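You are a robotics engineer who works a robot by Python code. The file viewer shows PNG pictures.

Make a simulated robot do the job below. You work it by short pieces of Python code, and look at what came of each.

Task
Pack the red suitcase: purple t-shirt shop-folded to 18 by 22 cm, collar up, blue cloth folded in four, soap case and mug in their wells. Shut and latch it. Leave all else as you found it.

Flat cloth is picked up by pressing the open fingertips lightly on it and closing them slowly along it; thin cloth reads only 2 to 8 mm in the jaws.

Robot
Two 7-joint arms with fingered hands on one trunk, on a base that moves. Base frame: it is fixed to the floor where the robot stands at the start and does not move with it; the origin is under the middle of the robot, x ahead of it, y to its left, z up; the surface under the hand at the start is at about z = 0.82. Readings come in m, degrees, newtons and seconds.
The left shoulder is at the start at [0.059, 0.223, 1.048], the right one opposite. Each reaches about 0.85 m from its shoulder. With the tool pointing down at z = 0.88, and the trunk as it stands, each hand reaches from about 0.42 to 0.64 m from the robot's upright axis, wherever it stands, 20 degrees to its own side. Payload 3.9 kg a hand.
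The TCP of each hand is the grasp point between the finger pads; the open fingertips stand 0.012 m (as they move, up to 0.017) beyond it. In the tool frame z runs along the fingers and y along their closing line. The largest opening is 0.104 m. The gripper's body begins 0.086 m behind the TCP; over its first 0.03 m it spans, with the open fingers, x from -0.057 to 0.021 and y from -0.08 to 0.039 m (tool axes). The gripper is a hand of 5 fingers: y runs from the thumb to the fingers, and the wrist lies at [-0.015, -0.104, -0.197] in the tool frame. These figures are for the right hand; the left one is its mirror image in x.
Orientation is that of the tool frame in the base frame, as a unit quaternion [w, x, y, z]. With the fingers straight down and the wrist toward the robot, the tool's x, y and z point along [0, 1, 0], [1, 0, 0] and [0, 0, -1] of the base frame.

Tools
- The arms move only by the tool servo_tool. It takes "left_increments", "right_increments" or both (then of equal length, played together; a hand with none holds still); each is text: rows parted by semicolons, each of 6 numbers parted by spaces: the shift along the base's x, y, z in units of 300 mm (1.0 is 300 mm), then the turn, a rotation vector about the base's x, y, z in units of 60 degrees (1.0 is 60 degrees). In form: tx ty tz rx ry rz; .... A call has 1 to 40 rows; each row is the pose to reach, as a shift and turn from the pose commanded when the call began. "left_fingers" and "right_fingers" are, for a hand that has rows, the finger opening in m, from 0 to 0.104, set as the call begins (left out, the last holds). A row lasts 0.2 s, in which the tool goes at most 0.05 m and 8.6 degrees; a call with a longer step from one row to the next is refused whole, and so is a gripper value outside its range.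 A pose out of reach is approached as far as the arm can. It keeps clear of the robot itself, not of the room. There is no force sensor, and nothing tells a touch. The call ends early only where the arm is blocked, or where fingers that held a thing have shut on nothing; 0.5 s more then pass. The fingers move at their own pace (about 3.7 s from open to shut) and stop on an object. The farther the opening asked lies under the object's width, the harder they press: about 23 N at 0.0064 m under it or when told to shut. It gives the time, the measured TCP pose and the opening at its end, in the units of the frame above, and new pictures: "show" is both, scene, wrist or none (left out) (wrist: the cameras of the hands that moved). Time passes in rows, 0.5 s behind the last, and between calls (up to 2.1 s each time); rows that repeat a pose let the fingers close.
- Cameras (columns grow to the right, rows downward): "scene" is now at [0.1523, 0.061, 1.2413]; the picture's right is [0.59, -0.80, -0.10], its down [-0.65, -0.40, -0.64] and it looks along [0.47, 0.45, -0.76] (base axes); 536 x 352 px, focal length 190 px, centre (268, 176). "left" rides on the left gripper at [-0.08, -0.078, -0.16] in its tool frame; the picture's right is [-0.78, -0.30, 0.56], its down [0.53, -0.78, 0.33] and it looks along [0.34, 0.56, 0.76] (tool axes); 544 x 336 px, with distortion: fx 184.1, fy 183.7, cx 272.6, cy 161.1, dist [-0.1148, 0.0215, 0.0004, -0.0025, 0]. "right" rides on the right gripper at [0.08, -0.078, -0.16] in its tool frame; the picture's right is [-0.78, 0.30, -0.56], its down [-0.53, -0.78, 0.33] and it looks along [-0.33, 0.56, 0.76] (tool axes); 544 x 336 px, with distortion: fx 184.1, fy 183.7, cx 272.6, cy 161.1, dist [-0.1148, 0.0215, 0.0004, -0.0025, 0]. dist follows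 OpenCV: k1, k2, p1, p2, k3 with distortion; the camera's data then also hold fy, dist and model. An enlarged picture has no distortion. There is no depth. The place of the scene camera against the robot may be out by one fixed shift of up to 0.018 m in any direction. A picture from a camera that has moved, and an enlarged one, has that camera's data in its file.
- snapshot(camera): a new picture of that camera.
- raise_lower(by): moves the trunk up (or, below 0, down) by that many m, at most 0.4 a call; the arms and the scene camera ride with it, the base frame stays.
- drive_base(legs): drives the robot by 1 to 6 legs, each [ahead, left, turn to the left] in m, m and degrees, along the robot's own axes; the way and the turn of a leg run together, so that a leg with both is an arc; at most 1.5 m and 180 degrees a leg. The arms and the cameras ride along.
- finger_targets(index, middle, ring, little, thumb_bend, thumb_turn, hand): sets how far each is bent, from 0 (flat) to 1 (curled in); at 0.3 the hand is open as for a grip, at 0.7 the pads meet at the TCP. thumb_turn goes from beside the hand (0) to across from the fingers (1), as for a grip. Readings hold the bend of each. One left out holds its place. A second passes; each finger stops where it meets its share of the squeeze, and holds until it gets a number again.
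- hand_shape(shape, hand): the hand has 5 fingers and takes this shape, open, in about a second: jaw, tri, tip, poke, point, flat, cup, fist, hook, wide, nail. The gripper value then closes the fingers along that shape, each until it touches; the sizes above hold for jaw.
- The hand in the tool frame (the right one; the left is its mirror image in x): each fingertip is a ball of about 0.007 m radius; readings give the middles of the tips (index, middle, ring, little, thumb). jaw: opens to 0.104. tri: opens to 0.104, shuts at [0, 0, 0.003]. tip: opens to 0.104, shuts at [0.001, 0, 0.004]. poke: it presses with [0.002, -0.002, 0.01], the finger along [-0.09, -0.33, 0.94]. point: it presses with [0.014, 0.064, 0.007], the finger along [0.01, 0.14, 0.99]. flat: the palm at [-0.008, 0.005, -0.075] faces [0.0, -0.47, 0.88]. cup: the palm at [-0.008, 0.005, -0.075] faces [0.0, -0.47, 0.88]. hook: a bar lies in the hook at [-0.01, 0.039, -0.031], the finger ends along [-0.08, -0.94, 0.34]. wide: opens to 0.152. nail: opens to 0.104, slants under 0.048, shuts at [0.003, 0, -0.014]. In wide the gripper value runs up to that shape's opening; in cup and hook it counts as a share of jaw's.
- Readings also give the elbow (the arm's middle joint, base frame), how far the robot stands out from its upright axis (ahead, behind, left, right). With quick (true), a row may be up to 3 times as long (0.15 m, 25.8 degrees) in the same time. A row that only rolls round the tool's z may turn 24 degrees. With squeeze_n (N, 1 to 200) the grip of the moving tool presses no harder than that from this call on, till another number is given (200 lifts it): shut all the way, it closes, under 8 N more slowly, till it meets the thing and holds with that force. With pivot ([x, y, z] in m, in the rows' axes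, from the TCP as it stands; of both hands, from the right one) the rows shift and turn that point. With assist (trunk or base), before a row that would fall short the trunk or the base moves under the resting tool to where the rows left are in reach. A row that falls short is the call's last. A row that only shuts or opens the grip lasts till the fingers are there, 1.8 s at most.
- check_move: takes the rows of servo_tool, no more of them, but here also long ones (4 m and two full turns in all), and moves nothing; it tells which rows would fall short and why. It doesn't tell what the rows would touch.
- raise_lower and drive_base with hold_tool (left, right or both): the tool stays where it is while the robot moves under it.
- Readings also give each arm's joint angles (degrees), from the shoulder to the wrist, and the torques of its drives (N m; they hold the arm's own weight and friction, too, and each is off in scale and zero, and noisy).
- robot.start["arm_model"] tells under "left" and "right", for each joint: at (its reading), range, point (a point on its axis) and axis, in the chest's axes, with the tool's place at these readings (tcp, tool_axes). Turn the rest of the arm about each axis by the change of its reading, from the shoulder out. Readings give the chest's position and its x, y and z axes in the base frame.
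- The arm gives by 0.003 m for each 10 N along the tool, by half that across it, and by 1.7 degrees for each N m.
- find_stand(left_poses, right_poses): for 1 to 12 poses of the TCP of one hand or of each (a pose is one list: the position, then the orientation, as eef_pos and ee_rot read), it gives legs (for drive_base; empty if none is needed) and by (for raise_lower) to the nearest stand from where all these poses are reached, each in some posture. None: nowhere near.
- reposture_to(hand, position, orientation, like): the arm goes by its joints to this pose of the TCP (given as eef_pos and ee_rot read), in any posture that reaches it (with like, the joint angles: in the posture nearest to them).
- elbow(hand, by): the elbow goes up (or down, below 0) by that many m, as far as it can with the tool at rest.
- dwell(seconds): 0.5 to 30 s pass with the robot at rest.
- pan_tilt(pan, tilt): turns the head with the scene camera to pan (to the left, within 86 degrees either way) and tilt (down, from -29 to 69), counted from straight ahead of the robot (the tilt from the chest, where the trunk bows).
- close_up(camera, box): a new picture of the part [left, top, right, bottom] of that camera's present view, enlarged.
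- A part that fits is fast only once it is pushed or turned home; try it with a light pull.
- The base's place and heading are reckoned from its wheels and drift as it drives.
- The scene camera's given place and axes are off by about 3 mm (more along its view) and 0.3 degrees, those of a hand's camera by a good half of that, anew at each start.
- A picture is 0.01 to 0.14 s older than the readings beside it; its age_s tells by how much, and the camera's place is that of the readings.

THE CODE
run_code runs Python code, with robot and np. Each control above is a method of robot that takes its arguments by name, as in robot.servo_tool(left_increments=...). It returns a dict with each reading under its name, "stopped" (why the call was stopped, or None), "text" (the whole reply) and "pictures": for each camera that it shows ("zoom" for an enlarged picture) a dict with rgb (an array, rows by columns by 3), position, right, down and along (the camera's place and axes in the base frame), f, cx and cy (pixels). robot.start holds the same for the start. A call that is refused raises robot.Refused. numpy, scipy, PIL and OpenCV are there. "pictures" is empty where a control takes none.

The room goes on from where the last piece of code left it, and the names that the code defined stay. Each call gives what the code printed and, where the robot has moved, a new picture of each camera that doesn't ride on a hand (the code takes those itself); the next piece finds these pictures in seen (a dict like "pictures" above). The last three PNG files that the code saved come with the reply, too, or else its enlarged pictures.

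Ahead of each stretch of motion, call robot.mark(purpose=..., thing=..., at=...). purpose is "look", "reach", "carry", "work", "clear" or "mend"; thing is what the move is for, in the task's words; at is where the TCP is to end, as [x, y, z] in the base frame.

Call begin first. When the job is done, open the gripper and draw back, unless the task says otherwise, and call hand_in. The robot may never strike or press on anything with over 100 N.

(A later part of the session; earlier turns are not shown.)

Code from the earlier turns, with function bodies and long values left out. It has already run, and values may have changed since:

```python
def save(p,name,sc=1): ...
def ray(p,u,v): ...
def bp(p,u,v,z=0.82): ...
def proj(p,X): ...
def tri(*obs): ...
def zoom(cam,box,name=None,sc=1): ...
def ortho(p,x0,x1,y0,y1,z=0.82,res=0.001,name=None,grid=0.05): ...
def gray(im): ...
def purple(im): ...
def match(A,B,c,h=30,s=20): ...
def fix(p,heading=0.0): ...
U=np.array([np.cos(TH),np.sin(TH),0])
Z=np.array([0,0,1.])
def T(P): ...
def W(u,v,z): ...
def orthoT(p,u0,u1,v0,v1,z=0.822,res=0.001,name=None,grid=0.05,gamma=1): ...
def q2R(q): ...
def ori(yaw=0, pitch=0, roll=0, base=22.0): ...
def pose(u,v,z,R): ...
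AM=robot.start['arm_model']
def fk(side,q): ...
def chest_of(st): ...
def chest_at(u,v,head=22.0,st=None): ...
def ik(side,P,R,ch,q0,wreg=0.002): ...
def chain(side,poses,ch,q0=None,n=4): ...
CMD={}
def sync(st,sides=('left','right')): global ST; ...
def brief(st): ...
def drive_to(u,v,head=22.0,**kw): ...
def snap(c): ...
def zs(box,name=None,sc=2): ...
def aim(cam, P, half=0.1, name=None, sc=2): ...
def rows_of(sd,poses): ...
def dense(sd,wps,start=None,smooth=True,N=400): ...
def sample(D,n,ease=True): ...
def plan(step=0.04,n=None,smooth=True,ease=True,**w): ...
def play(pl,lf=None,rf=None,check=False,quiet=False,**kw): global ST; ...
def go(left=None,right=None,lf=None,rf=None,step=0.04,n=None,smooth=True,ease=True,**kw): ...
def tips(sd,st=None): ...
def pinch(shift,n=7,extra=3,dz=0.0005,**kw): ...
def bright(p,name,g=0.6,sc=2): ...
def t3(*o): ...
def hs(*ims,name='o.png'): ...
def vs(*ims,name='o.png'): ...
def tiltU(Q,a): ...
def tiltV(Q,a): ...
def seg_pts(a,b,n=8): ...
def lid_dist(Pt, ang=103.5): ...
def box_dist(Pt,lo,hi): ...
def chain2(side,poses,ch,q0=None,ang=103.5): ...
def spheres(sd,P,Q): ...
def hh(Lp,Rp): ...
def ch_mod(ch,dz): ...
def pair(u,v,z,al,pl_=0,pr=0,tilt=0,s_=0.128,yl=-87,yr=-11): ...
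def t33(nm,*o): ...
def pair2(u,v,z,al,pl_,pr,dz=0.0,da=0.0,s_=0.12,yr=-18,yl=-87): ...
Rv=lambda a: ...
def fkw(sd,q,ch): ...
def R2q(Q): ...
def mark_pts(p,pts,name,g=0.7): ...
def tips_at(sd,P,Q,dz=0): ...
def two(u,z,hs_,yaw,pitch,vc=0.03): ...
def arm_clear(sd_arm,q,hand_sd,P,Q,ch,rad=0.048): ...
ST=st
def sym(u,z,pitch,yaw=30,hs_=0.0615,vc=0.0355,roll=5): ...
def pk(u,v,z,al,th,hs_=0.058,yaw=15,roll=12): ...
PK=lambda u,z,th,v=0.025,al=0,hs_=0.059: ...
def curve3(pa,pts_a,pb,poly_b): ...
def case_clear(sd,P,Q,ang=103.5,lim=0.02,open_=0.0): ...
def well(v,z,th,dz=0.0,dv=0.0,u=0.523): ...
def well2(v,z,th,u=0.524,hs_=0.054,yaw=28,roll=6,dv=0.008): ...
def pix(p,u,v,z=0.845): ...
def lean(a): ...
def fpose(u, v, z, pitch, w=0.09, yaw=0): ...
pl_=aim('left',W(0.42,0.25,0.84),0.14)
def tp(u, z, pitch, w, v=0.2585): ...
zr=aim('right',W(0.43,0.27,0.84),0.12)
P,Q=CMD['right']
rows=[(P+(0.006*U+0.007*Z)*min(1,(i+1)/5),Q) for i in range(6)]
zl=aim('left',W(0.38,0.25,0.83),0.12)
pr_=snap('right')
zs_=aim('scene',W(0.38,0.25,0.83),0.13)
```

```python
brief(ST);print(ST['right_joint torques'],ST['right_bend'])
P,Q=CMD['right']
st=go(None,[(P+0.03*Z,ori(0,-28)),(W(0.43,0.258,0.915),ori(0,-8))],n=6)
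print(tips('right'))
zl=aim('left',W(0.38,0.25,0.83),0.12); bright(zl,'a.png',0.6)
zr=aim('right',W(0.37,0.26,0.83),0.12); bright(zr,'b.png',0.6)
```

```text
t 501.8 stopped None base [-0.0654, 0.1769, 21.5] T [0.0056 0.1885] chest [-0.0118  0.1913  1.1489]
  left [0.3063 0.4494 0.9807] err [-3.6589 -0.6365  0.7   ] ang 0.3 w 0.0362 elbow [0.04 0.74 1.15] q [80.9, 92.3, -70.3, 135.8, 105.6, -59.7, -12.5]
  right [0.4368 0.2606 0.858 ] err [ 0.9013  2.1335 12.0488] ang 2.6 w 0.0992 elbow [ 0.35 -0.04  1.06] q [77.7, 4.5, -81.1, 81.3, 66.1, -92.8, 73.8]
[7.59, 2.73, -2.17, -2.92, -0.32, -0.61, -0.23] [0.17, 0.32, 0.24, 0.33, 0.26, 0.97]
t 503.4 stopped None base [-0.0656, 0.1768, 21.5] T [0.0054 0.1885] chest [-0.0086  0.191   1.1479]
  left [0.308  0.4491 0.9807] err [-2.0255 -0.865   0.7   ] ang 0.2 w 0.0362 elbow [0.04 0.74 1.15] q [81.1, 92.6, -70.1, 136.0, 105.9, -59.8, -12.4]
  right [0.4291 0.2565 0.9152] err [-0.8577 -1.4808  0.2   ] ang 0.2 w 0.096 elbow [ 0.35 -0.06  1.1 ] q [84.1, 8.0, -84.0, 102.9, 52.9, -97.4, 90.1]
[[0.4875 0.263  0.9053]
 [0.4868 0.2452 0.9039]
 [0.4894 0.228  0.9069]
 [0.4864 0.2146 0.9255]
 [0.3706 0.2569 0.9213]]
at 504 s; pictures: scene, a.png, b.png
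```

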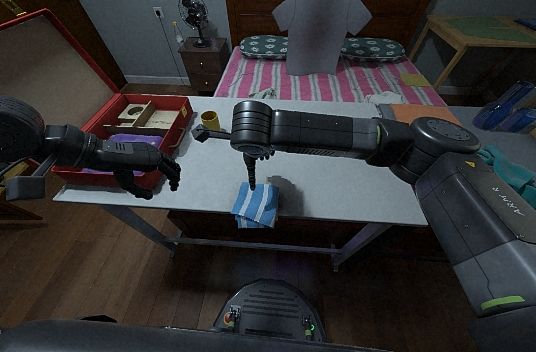

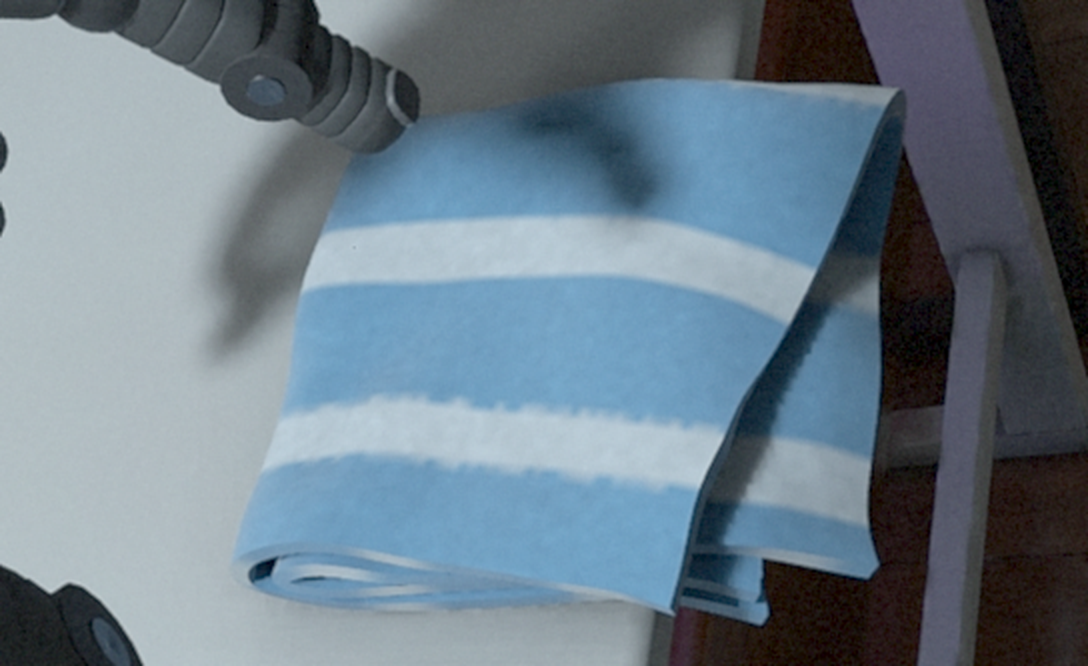

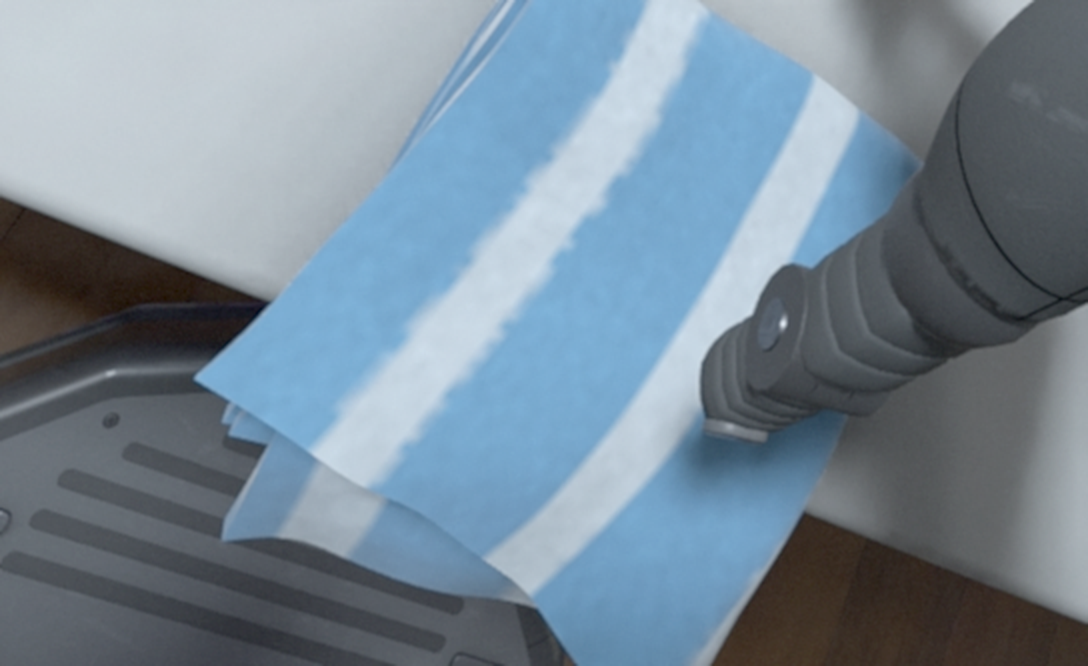

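```python
seq=[(W(0.33,0.257,0.93),ori(0,20)),(W(0.26,0.257,0.87),ori(0,55)),(W(0.29,0.257,0.825),ori(0,66)),(W(0.332,0.257,0.826),ori(0,66)),(W(0.37,0.257,0.88),ori(0,35)),(W(0.40,0.257,0.96),ori(0,15)),(W(0.40,0.257,1.06),ori(0,15))]
for b in [(-0.15,0.30,22),(-0.20,0.35,22),(-0.22,0.25,22)]:
    print(b);chain2('right',seq,chest_at(*b))
print(np.array(AM['right']['range']).T)
print('lay')
seq2=[(W(0.76,0.675,1.05),ori(0,15)),(W(0.78,0.675,0.96),ori(0,15)),(W(0.70,0.675,0.86),ori(0,5)),(W(0.727,0.325,0.85),ori(0,0)),(W(0.695,0.463,0.88),ori(20,0)),(W(0.68,0.805,0.87),ori(0,0)),(W(0.76,0.805,0.9),ori(30,0))]
for b in [(0.09,0.60,45),(0.10,0.62,35)]:
    print(b);chain2('right',seq2,chest_at(*b))
```

```text
(-0.15, 0.3, 22)
right [0.33  0.257 0.93 ] q [ 84.  29. -94. 122.  22. -92.  95.] err 0.000 0.0 elbow [ 0.17 -0.06  1.1 ] lid 0.69 case 0.45 table 0.32
right [0.26  0.257 0.87 ] q [  64.   22. -118.  122.  -42. -113.  104.] err 0.000 0.0 elbow [ 0.14 -0.03  0.98] lid 0.72 case 0.49 table 0.27
right [0.29  0.257 0.825] q [  60.   19. -123.  104.  -51. -111.  115.] err 0.000 0.0 elbow [ 0.13 -0.01  0.96] lid 0.71 case 0.47 table 0.26
right [0.332 0.257 0.826] q [  62.   19. -121.   99.  -48. -105.  118.] err 0.000 0.0 elbow [ 0.14 -0.01  0.97] lid 0.70 case 0.44 table 0.23
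right [0.37  0.257 0.88 ] q [  77.   27. -104.  114.   -5.  -88.  102.] err 0.000 0.0 elbow [ 0.16 -0.05  1.05] lid 0.67 case 0.41 table 0.24
right [0.4   0.257 0.96 ] q [ 88.  27. -87. 107.  34. -83.  83.] err 0.000 0.0 elbow [ 0.18 -0.05  1.12] lid 0.68 case 0.43 table 0.32
right [0.4   0.257 1.06 ] q [ 97.  26. -80. 105.  45. -89.  76.] err 0.000 0.0 elbow [ 0.18 -0.05  1.17] lid 0.70 case 0.49 table 0.39
(-0.2, 0.35, 22)
right [0.33  0.257 0.93 ] q [ 83.  37. -91. 117.  23. -81.  87.] err 0.000 0.0 elbow [ 0.1  -0.05  1.1 ] lid 0.69 case 0.45 table 0.32
right [0.26  0.257 0.87 ] q [  66.   34. -114.  121.  -41. -100.  108.] err 0.000 0.0 elbow [ 0.07 -0.04  1.01] lid 0.72 case 0.49 table 0.32
right [0.29  0.257 0.825] q [  61.   28. -118.  102.  -53. -100.  120.] err 0.000 0.0 elbow [ 0.07 -0.01  0.98] lid 0.71 case 0.47 table 0.28
right [0.332 0.257 0.826] q [  63.   27. -116.   95.  -50.  -94.  123.] err 0.000 0.0 elbow [ 0.08 -0.    0.98] lid 0.70 case 0.44 table 0.24
right [0.37  0.257 0.88 ] q [  81.   34. -105.  109.   -4.  -75.  104.] err 0.000 0.0 elbow [ 0.1  -0.04  1.08] lid 0.67 case 0.41 table 0.24
right [0.4   0.257 0.96 ] q [ 93.  32. -94.  99.  38. -70.  79.] err 0.000 0.0 elbow [ 0.11 -0.03  1.14] lid 0.68 case 0.43 table 0.32
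right [0.4   0.257 1.06 ] q [102.  32. -88.  98.  50. -76.  71.] err 0.000 0.0 elbow [ 0.11 -0.03  1.19] lid 0.70 case 0.49 table 0.42
(-0.22, 0.25, 22)
right [0.33  0.257 0.93 ] q [ 86.  19. -93. 103.  24. -84.  91.] err 0.000 0.0 elbow [ 0.12 -0.06  1.1 ] lid 0.69 case 0.45 table 0.32
right [0.26  0.257 0.87 ] q [  73.   12. -119.  108.  -27. -107.  113.] err 0.000 0.0 elbow [ 0.11 -0.02  1.02] lid 0.72 case 0.49 table 0.31
right [0.29  0.257 0.825] q [  67.    8. -125.   89.  -37. -106.  123.] err 0.000 0.0 elbow [0.09 0.   0.99] lid 0.71 case 0.47 table 0.28
right [0.332 0.257 0.826] q [  68.    7. -123.   82.  -35.  -99.  126.] err 0.000 0.0 elbow [0.1 0.  1. ] lid 0.70 case 0.44 table 0.24
right [0.37  0.257 0.88 ] q [  84.   15. -108.   95.    3.  -79.  107.] err 0.000 0.0 elbow [ 0.12 -0.04  1.09] lid 0.67 case 0.41 table 0.24
right [0.4   0.257 0.96 ] q [ 93.  15. -94.  85.  39. -72.  81.] err 0.000 0.0 elbow [ 0.13 -0.04  1.14] lid 0.68 case 0.43 table 0.32
right [0.4   0.257 1.06 ] q [102.  14. -88.  83.  48. -77.  73.] err 0.000 0.0 elbow [ 0.12 -0.03  1.19] lid 0.70 case 0.49 table 0.42
[[ -66.  -23. -147.    2. -164. -115. -172.]
 [ 170.  147.  147.  144.  164.  115.  172.]]
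lay
(0.09, 0.6, 45)
right [0.76  0.675 1.05 ] q [ 97.  32. -83.  87.  42. -86.  75.] err 0.000 0.0 elbow [0.53 0.37 1.16] lid 0.28 case 0.30 table 0.33
right [0.78  0.675 0.96 ] q [ 88.  32. -86.  83.  35. -78.  80.] err 0.000 0.0 elbow [0.53 0.37 1.12] lid 0.25 case 0.23 table 0.30
right [0.7   0.675 0.86 ] q [ 80.  33. -88.  92.  36. -81.  88.] err 0.000 0.0 elbow [0.52 0.36 1.08] lid 0.24 case 0.15 table 0.23
right [0.727 0.325 0.85 ] q [ 77.  81. -90.  98.  54. -49.  55.] err 0.000 0.0 elbow [0.39 0.14 1.13] lid 0.55 case 0.31 table 0.23
right [0.695 0.463 0.88 ] q [ 82.  72. -88. 107.  56. -54.  49.] err 0.000 0.0 elbow [0.43 0.17 1.12] lid 0.48 case 0.24 table 0.26
right [0.68  0.805 0.87 ] q [ 85.  11. -90.  69.  46. -81.  86.] err 0.000 0.0 elbow [0.51 0.5  1.1 ] lid 0.12 case 0.17 table 0.25
right [0.76  0.805 0.9  ] q [ 86.  13. -84.  52.  59. -58.  38.] err 0.000 0.0 elbow [0.52 0.48 1.11] lid 0.17 case 0.20 table 0.28
(0.1, 0.62, 35)
right [0.76  0.675 1.05 ] q [ 97.  22. -83.  81.  43. -82.  73.] err 0.000 0.0 elbow [0.5  0.38 1.17] lid 0.28 case 0.30 table 0.34
right [0.78  0.675 0.96 ] q [ 89.  21. -87.  77.  36. -74.  76.] err 0.000 0.0 elbow [0.5  0.38 1.12] lid 0.25 case 0.23 table 0.30
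right [0.7   0.675 0.86 ] q [ 81.  23. -90.  87.  37. -78.  84.] err 0.000 0.0 elbow [0.49 0.37 1.08] lid 0.24 case 0.15 table 0.23
right [0.727 0.325 0.85 ] q [ 79.  69. -89.  91.  57. -50.  49.] err 0.000 0.0 elbow [0.37 0.15 1.11] lid 0.55 case 0.31 table 0.23
right [0.695 0.463 0.88 ] q [ 83.  60. -88. 101.  59. -54.  43.] err 0.000 0.0 elbow [0.41 0.18 1.11] lid 0.48 case 0.24 table 0.26
right [0.68  0.805 0.87 ] q [ 85.   0. -91.  63.  46. -78.  82.] err 0.000 0.0 elbow [0.49 0.5  1.1 ] lid 0.12 case 0.17 table 0.25
right [0.76  0.805 0.9  ] q [ 86.  -0. -82.  41.  61. -56.  30.] err 0.000 0.0 elbow [0.49 0.5  1.1 ] lid 0.17 case 0.20 table 0.28
at 504 s; pictures: none, as the robot has not moved
```

```python
robot.mark(purpose='look',thing='red suitcase',at=list(map(float,CMD['right'][0])))
C0=dict(CMD)
st=robot.pan_tilt(pan=72,tilt=42);ST=st
p=snap('scene');bright(p,'a.png',0.55)
for x,y in [(100,300),(60,200),(150,120)]: print(T(bp(p,x,y,0)))
```

```text
[-0.9343  0.9672  0.    ]
[-1.605   2.1087  0.    ]
[-0.9426  3.6562  0.    ]
at 506 s; pictures: scene, a.png
```

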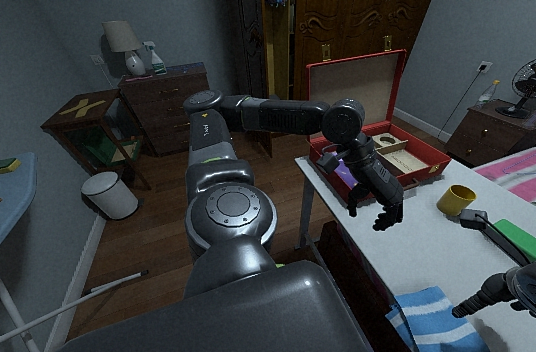

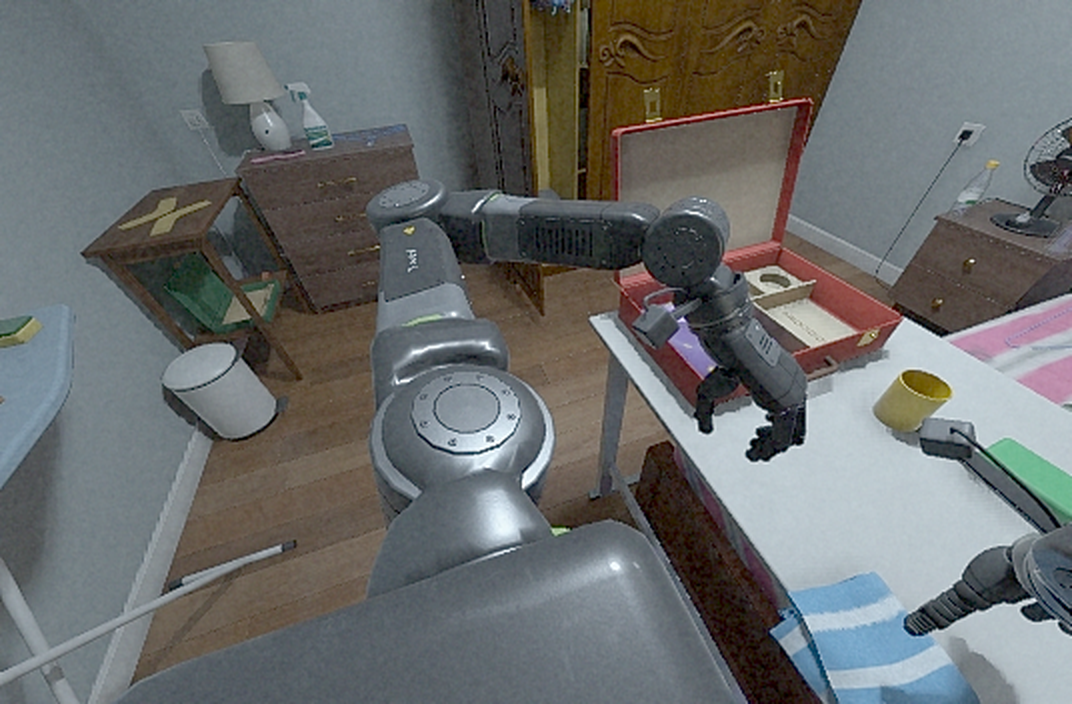

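```python
for nm,x,y,z_ in [('foot end',147,272,0.015),('foot other',85,294,0.015),('board corner',35,153,0.85),('board side',36,190,0.85),('board side2',0,243,0.85),('board corner',35,153,0.95),('board side2',0,243,0.95),('bin',135,205,0),('door',271,157,0),('table foot',297,248,0)]:
    print(nm,T(bp(p,x,y,z_)).round(2))
```

```text
foot end [-0.66  1.04  0.01]
foot other [-1.03  1.03  0.01]
board corner [-0.84  1.38  0.85]
board side [-0.68  1.06  0.85]
board side2 [-0.66  0.81  0.85]
board corner [-0.66  1.16  0.95]
board side2 [-0.52  0.71  0.95]
bin [-0.86  1.76  0.  ]
door [0.57 1.96 0.  ]
table foot [0.39 0.85 0.  ]
at 506 s; pictures: none, as the robot has not moved
```

```python
robot.mark(purpose='reach',thing='blue cloth',at=list(map(float,W(0.332,0.255,0.826))))
st=robot.pan_tilt(pan=-15,tilt=48);ST=st
st=drive_to(-0.17,0.33,21.9);brief(st)
zs_=aim('scene',W(0.36,0.25,0.83),0.13); bright(zs_,'a.png',0.6)
orthoT(zs_,0.26,0.48,0.14,0.36,z=0.82,res=0.0004,name='b.png',grid=0.02,gamma=0.7)
pr_=snap('right');orthoT(pr_,0.26,0.48,0.14,0.36,z=0.82,res=0.0004,name='c.png',grid=0.02,gamma=0.7)
```

```text
t 510.9 stopped None base [-0.2804, 0.2366, 21.9] T [-0.1714  0.3244] chest [-0.1844  0.3298  1.1479]
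  left [0.1304 0.5905 0.9803] err [0. 0. 0.] ang 0.0 w 0.0362 elbow [-0.14  0.88  1.15] q [81.1, 92.6, -70.1, 135.9, 105.9, -59.8, -12.5]
  right [0.2528 0.3988 0.9153] err [0. 0. 0.] ang 0.0 w 0.096 elbow [0.18 0.08 1.1 ] q [84.1, 7.9, -84.0, 102.8, 52.9, -97.4, 90.0]
at 512 s; pictures: scene, a.png, b.png, c.png
```

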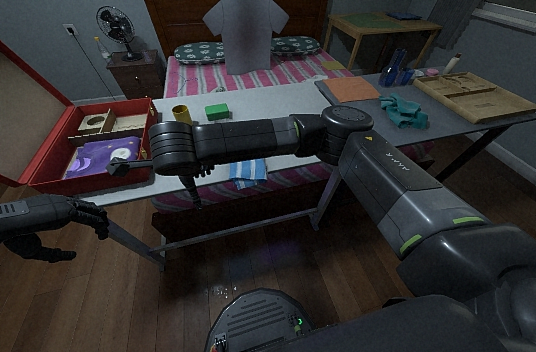

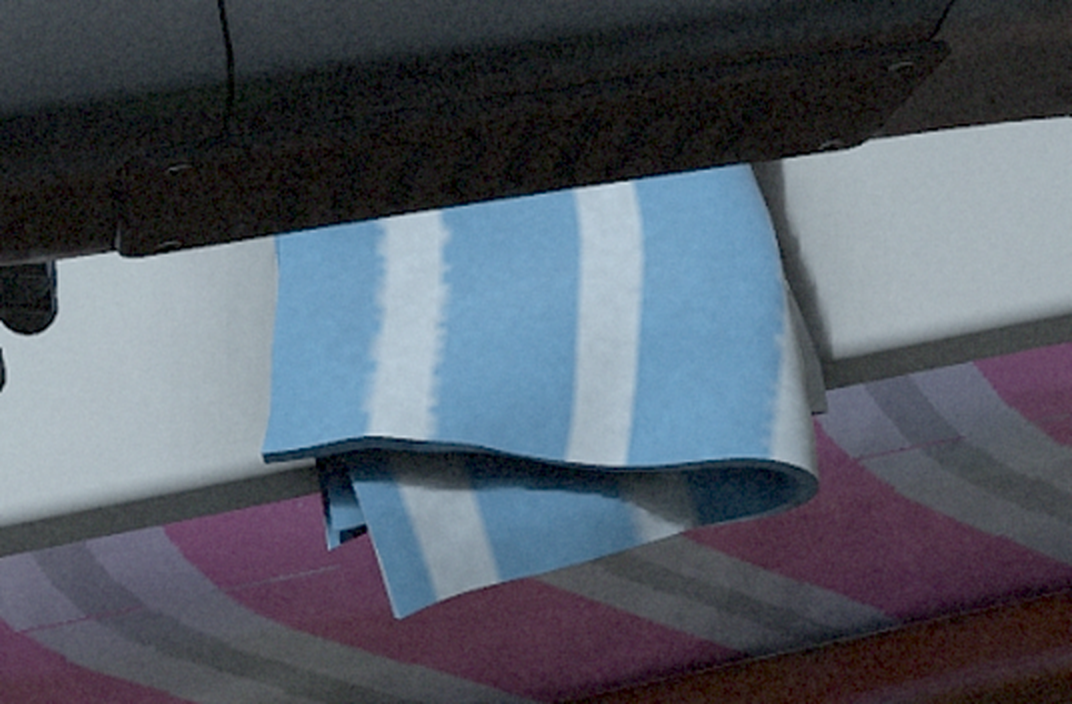

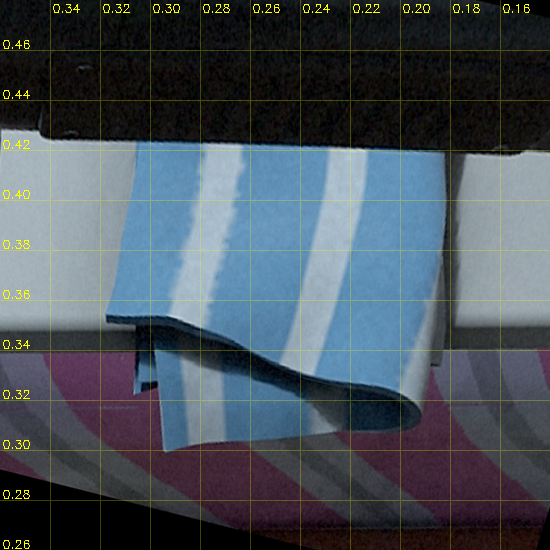

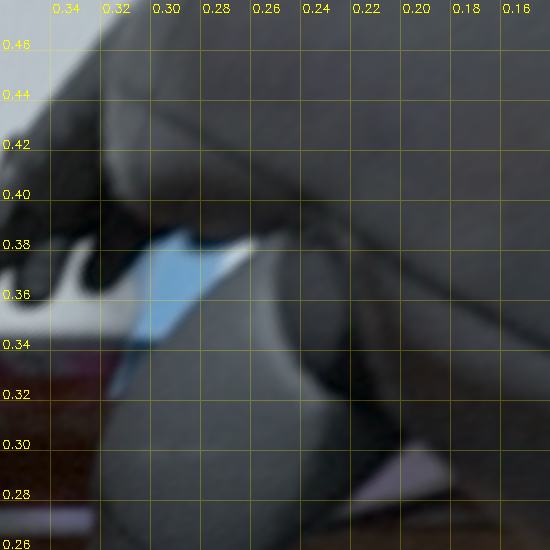

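```python
wr=[(W(0.262,0.33,0.90),ori(0,25)),(W(0.272,0.27,0.85),ori(0,55)),(W(0.29,0.252,0.826),ori(0,66))]
t=go(None,wr,step=0.035,check=True)
print([hh(CMD['left'],w) for w in wr])
if 'every row' in t:
    st=go(None,wr,rf=0.09,step=0.035)
    print(tips('right'))
    zr=aim('right',W(0.33,0.25,0.82),0.11); bright(zr,'a.png',0.6)
    zs_=aim('scene',W(0.35,0.25,0.83),0.13); bright(zs_,'b.png',0.6)
    pl_=snap('left');bright(pl_,'c.png',0.6)
```

```text
every row is in reach
[(np.float64(0.122), np.int64(2), np.int64(13)), (np.float64(0.224), np.int64(0), np.int64(13)), (np.float64(0.266), np.int64(0), np.int64(13))]
t 517.1 stopped None base [-0.2804, 0.2366, 21.9] T [-0.1714  0.3244] chest [-0.1838  0.3283  1.1473]
  left [0.1308 0.5899 0.9802] err [ 0.4065 -0.5956 -0.1   ] ang 0.2 w 0.0362 elbow [-0.14  0.88  1.15] q [81.1, 92.8, -70.1, 135.9, 106.2, -59.8, -12.9]
  right [0.2902 0.2516 0.8259] err [ 0.1872 -0.3844 -0.1   ] ang 0.1 w 0.0886 elbow [ 0.11 -0.02  0.98] q [61.6, 24.6, -122.7, 104.9, -51.9, -107.2, 117.6]
[[0.3159 0.258  0.872 ]
 [0.3153 0.2405 0.8716]
 [0.3111 0.2238 0.8735]
 [0.2969 0.2094 0.8802]
 [0.2711 0.251  0.7763]]
at 517 s; pictures: scene, a.png, b.png, c.png
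```

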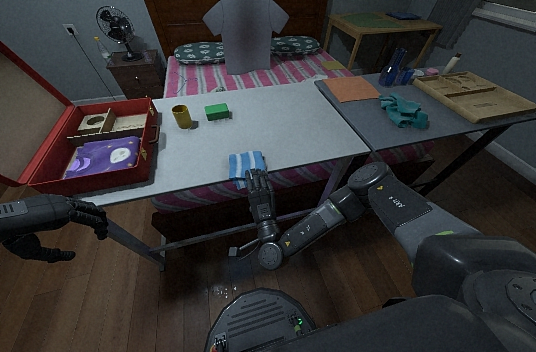

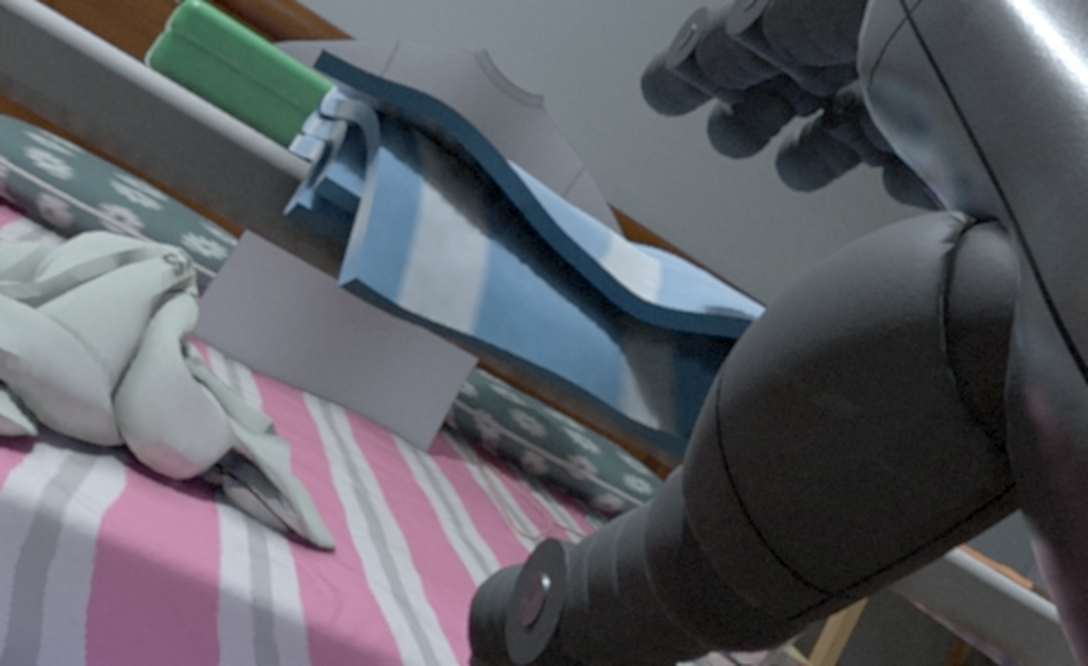

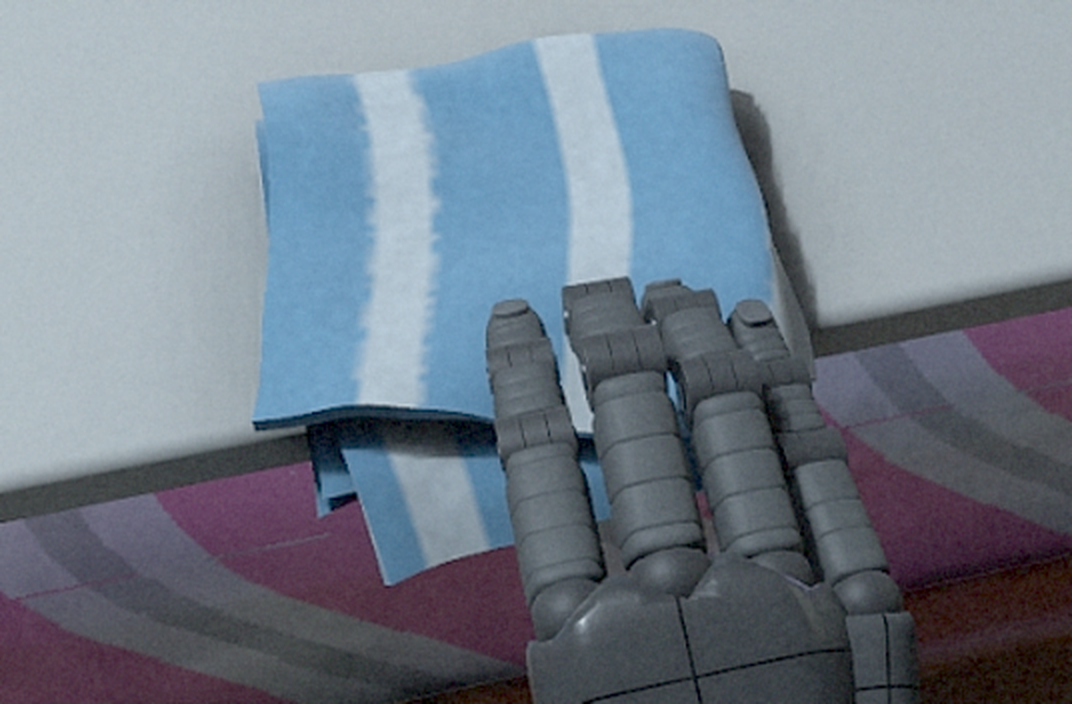

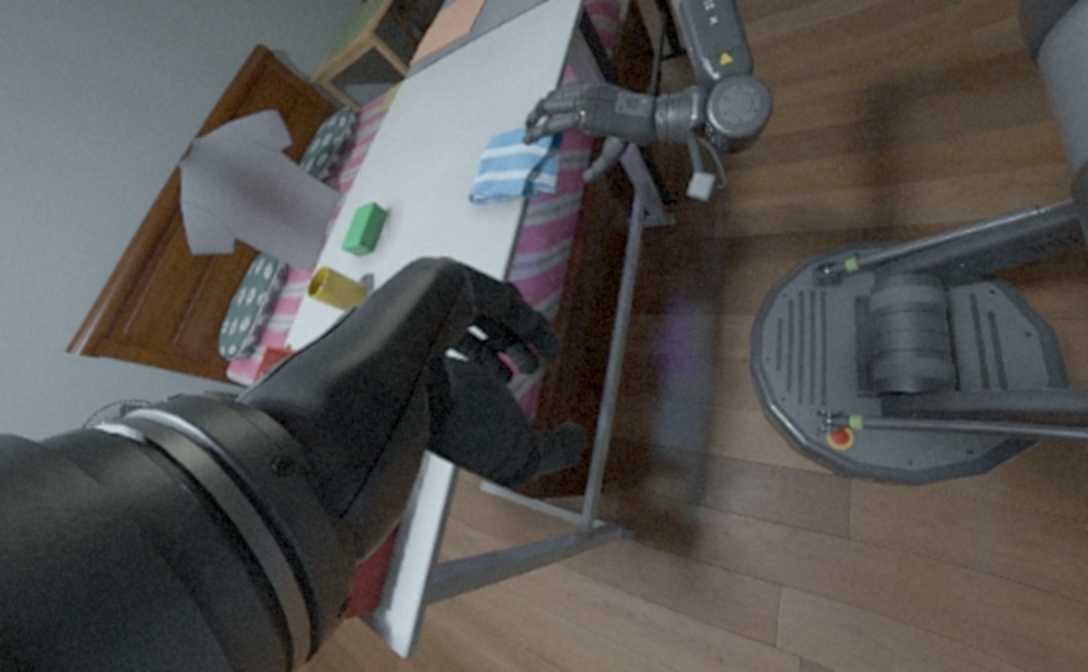

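```python
print('inner top');t3((zr,342,285),(zs_,388,584))
print('bottom');t3((zr,285,213),(zs_,319,517))
print('outer top');t3((zr,318,60),(zs_,254,425))
curve3(zr,[(400,310),(470,345),(560,388),(620,418)],zs_,[(388,584),(440,565),(515,545),(610,520)])
print('table edge scene',T(bp(zs_,50,236,0.82)),T(bp(zs_,475,151,0.82)))
zl=aim('left',W(0.35,0.27,0.82),0.14); bright(zl,'a.png',0.6)
orthoT(zl,0.26,0.48,0.14,0.36,z=0.82,res=0.0004,name='b.png',grid=0.02,gamma=0.7)
```

```text
inner top
[0.3094 0.2947 0.8066] [0.0006 0.0006]
bottom
[0.3287 0.3076 0.8117] [0.0008 0.0008]
outer top
[0.3366 0.3177 0.8405] [0.0008 0.0008]
(400, 310) [0.31  0.284 0.808] 0.0
(470, 345) [0.311 0.268 0.808] 0.0
(560, 388) [0.312 0.248 0.81 ] 0.0
(620, 418) [0.31  0.238 0.811] 0.003
table edge scene [0.3479 0.3546 0.82  ] [0.3497 0.1451 0.82  ]
at 517 s; pictures: a.png, b.png
```

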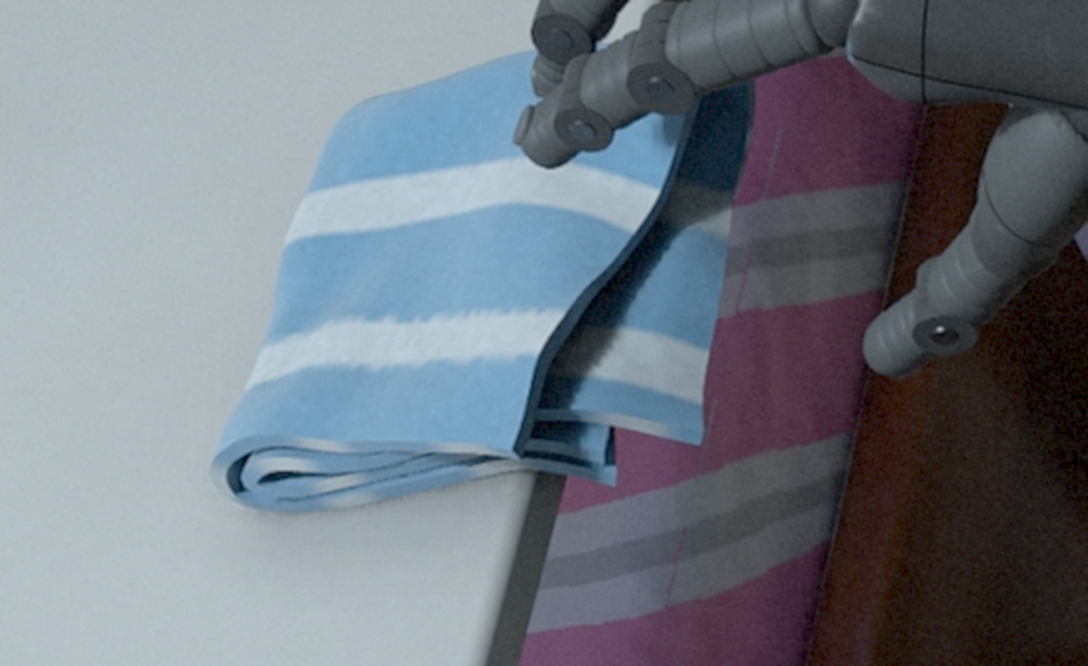

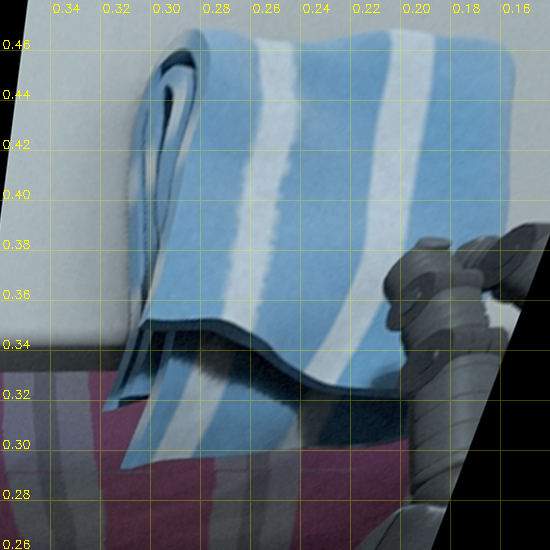

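```python
Q=ori(0,66)
robot.mark(purpose='reach',thing='blue cloth',at=list(map(float,W(0.335,0.254,0.826))))
st=go(None,[(W(0.3505,0.254,0.826),Q)],rf=0.08,n=5,quiet=True)
print(tips('right'))
rows=[]
for i in range(1,17):
    w=max(0.006,0.08-0.0056*(i+1.2))
    rows.append((W(0.3335+0.2035*w,0.254,0.826),Q))
st=play({'right':rows},rf=0.0)
print(tips('right'))
zl=aim('left',W(0.35,0.27,0.82),0.12); bright(zl,'a.png',0.6)
zr=aim('right',W(0.335,0.26,0.825),0.10); bright(zr,'b.png',0.6)
```

```text
[[0.3749 0.2591 0.8682]
 [0.3744 0.2426 0.8685]
 [0.3705 0.2254 0.8706]
 [0.3572 0.2109 0.875 ]
 [0.3343 0.2539 0.7813]]
t 522.2 stopped None base [-0.2804, 0.2366, 21.9] T [-0.1714  0.3244] chest [-0.1847  0.3284  1.1477]
  left [0.1302 0.5898 0.9804] err [-0.207  -0.7792  0.1   ] ang 0.2 w 0.0362 elbow [-0.14  0.88  1.15] q [81.1, 92.7, -70.2, 135.9, 106.0, -59.7, -12.8]
  right [0.3351 0.2535 0.8296] err [ 0.3557 -0.4601  3.6   ] ang 0.4 w 0.0026 elbow [ 0.1  -0.02  0.97] q [58.5, 26.3, -112.8, 98.9, -53.8, -96.3, 117.0]
[[0.3432 0.2538 0.8386]
 [0.345  0.2424 0.8386]
 [0.3387 0.2257 0.8357]
 [0.3263 0.2117 0.8388]
 [0.3335 0.2513 0.8201]]
at 522 s; pictures: scene, a.png, b.png
```

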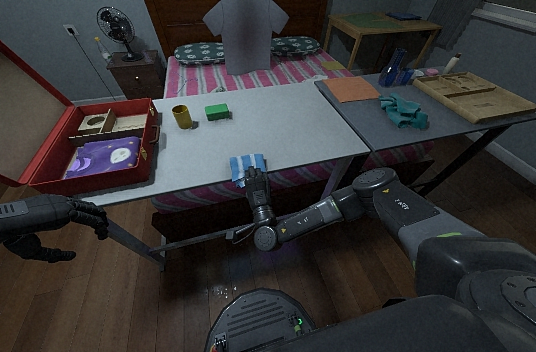

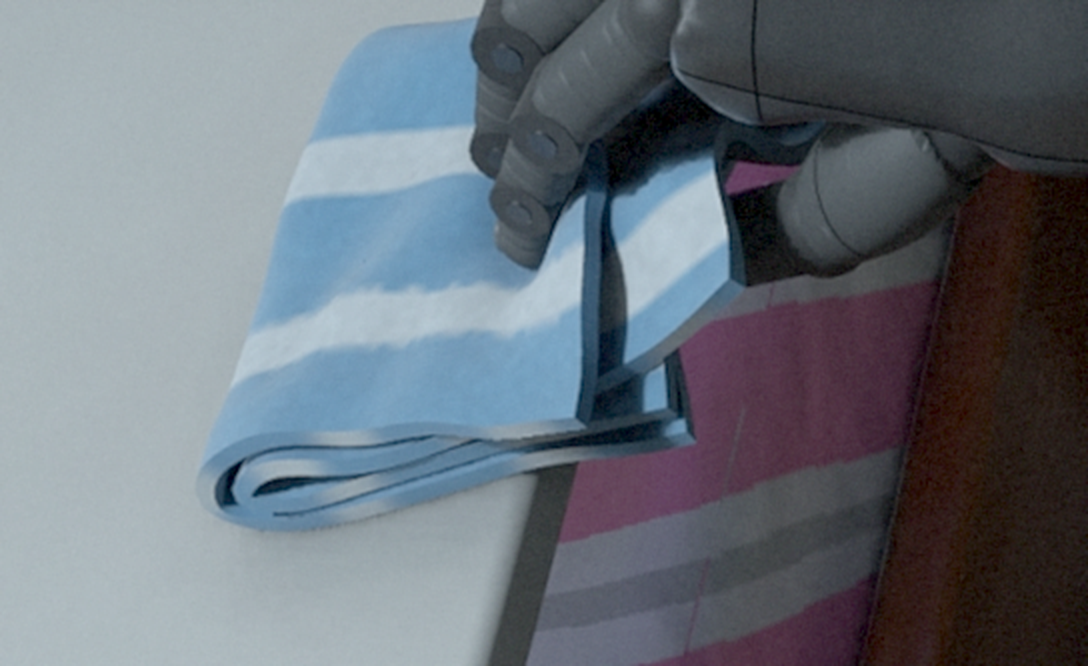

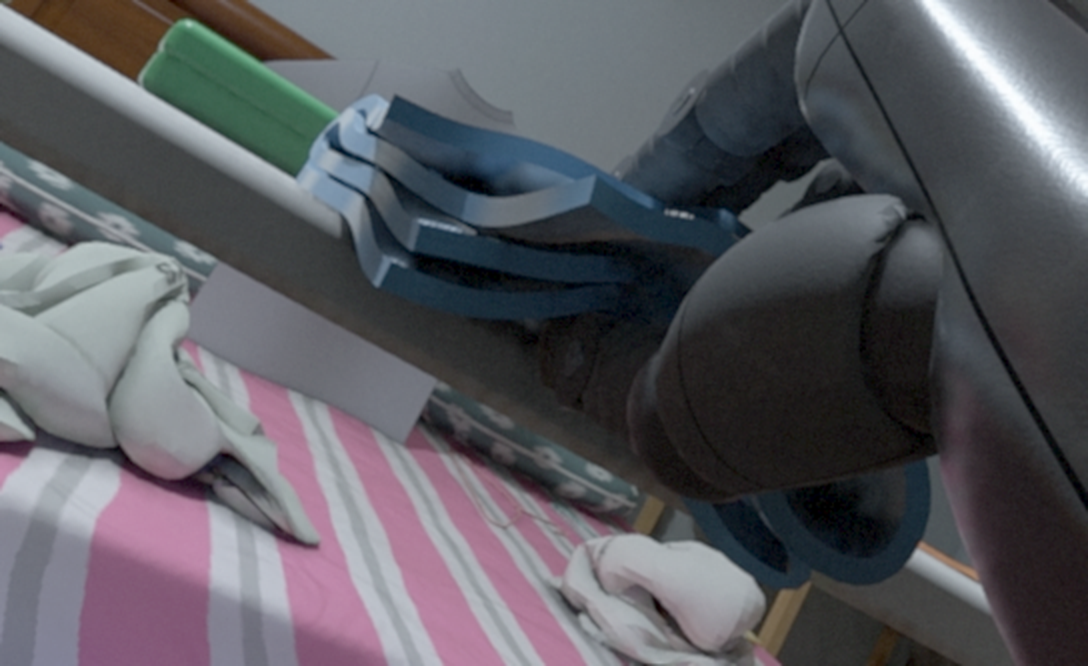

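```python
wr=[(W(0.338,0.254,0.845),ori(0,56)),(W(0.352,0.254,0.878),ori(0,38)),(W(0.378,0.254,0.922),ori(0,20)),(W(0.395,0.254,0.98),ori(0,8)),(W(0.395,0.254,1.06),ori(0,5))]
t=go(None,wr,step=0.028,check=True)
if 'every row' in t:
    robot.mark(purpose='carry',thing='blue cloth',at=list(map(float,W(0.70,0.675,0.86))))
    st=go(None,wr,step=0.028)
    P=CMD['right'][0]
    zl=aim('left',P-0.05*Z,0.14); bright(zl,'a.png',0.6)
    zr=aim('right',P-0.03*Z,0.12); bright(zr,'b.png',0.6)
    zs_=aim('scene',P-0.05*Z,0.13); bright(zs_,'c.png',0.6)
```

```text
every row is in reach
t 525.7 stopped None base [-0.2804, 0.2366, 21.9] T [-0.1714  0.3244] chest [-0.1834  0.3283  1.148 ]
  left [0.1314 0.5898 0.98  ] err [ 1.0002 -0.7277 -0.3   ] ang 0.2 w 0.0362 elbow [-0.14  0.88  1.15] q [81.0, 92.7, -70.2, 135.9, 106.0, -59.7, -12.8]
  right [0.3957 0.2532 1.0597] err [ 0.6683 -0.7816 -0.3   ] ang 0.3 w 0.0013 elbow [ 0.15 -0.03  1.18] q [98.3, 28.0, -78.1, 96.4, 57.2, -87.0, 65.7]
at 526 s; pictures: scene, a.png, b.png, c.png
```

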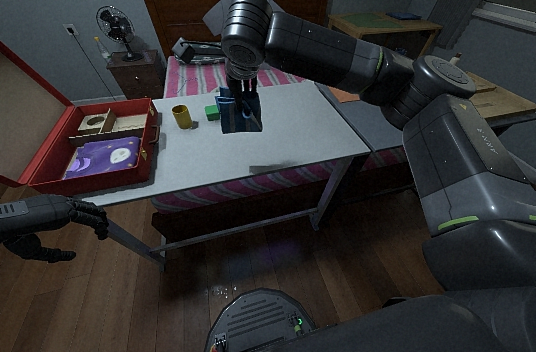

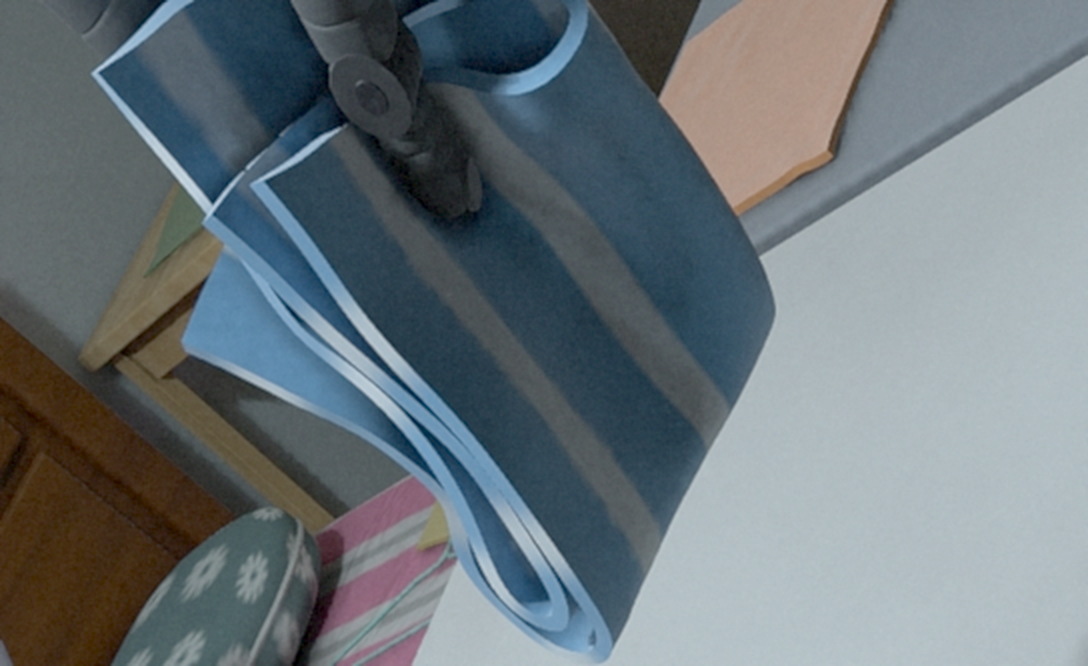

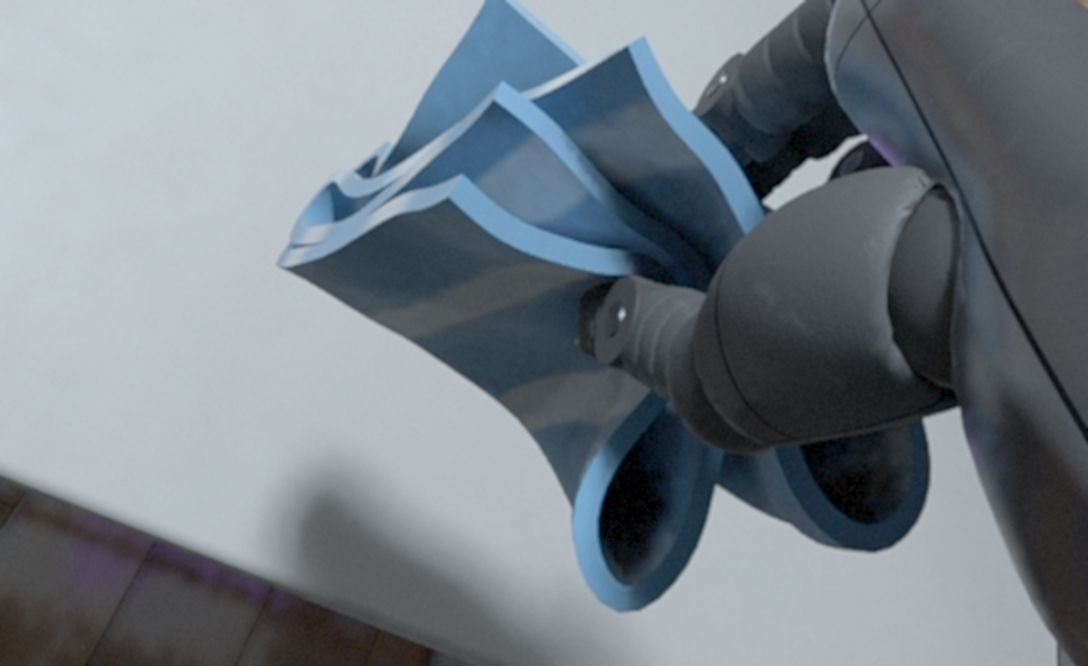

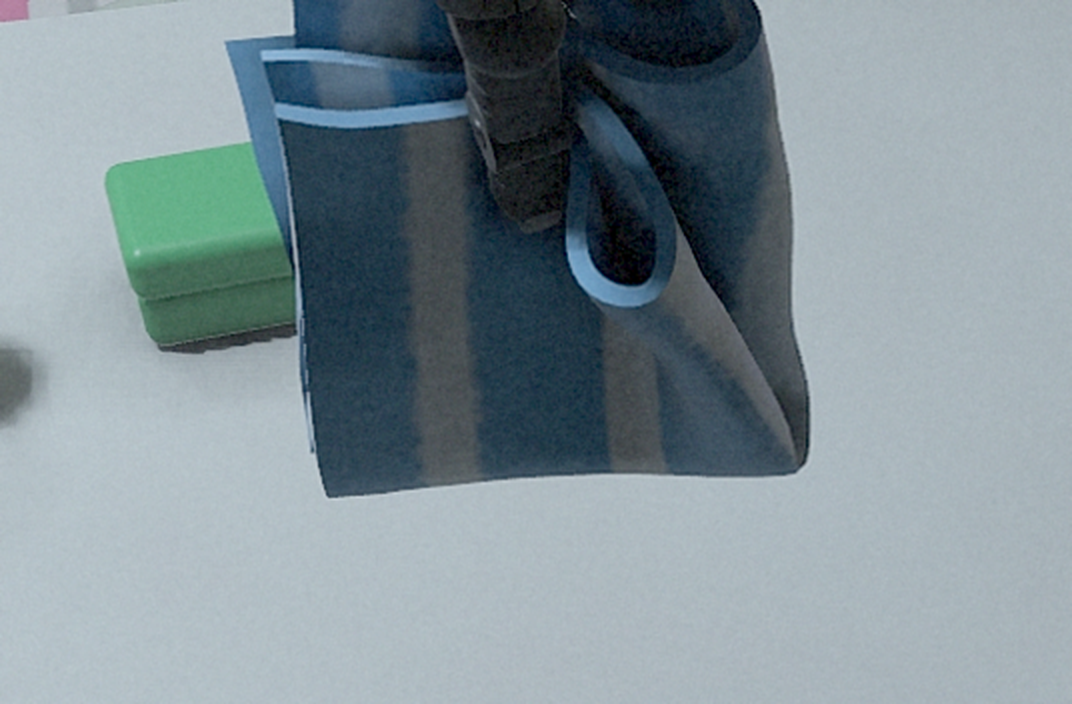

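```python
st=drive_to(0.09,0.57,42.0);brief(st)
p=snap('scene');bright(p,'a.png',0.7)
zs_=aim('scene',W(0.70,0.72,0.85),0.2); bright(zs_,'b.png',0.6)
pr_=snap('right');bright(pr_,'c.png',0.7)
```

```text
t 529.2 stopped None base [-0.1308, 0.5656, 41.9] T [0.0906 0.5734] chest [0.0801 0.5716 1.148 ]
  left [0.2859 0.9256 0.9796] err [0. 0. 0.] ang 0.0 w 0.0362 elbow [-0.07  1.1   1.15] q [81.0, 92.7, -70.2, 135.8, 106.1, -59.7, -12.9]
  right [0.6491 0.7006 1.0594] err [0. 0. 0.] ang 0.0 w 0.001 elbow [0.52 0.35 1.18] q [98.3, 28.0, -78.1, 96.5, 57.1, -86.9, 66.0]
at 530 s; pictures: scene, a.png, b.png, c.png
```

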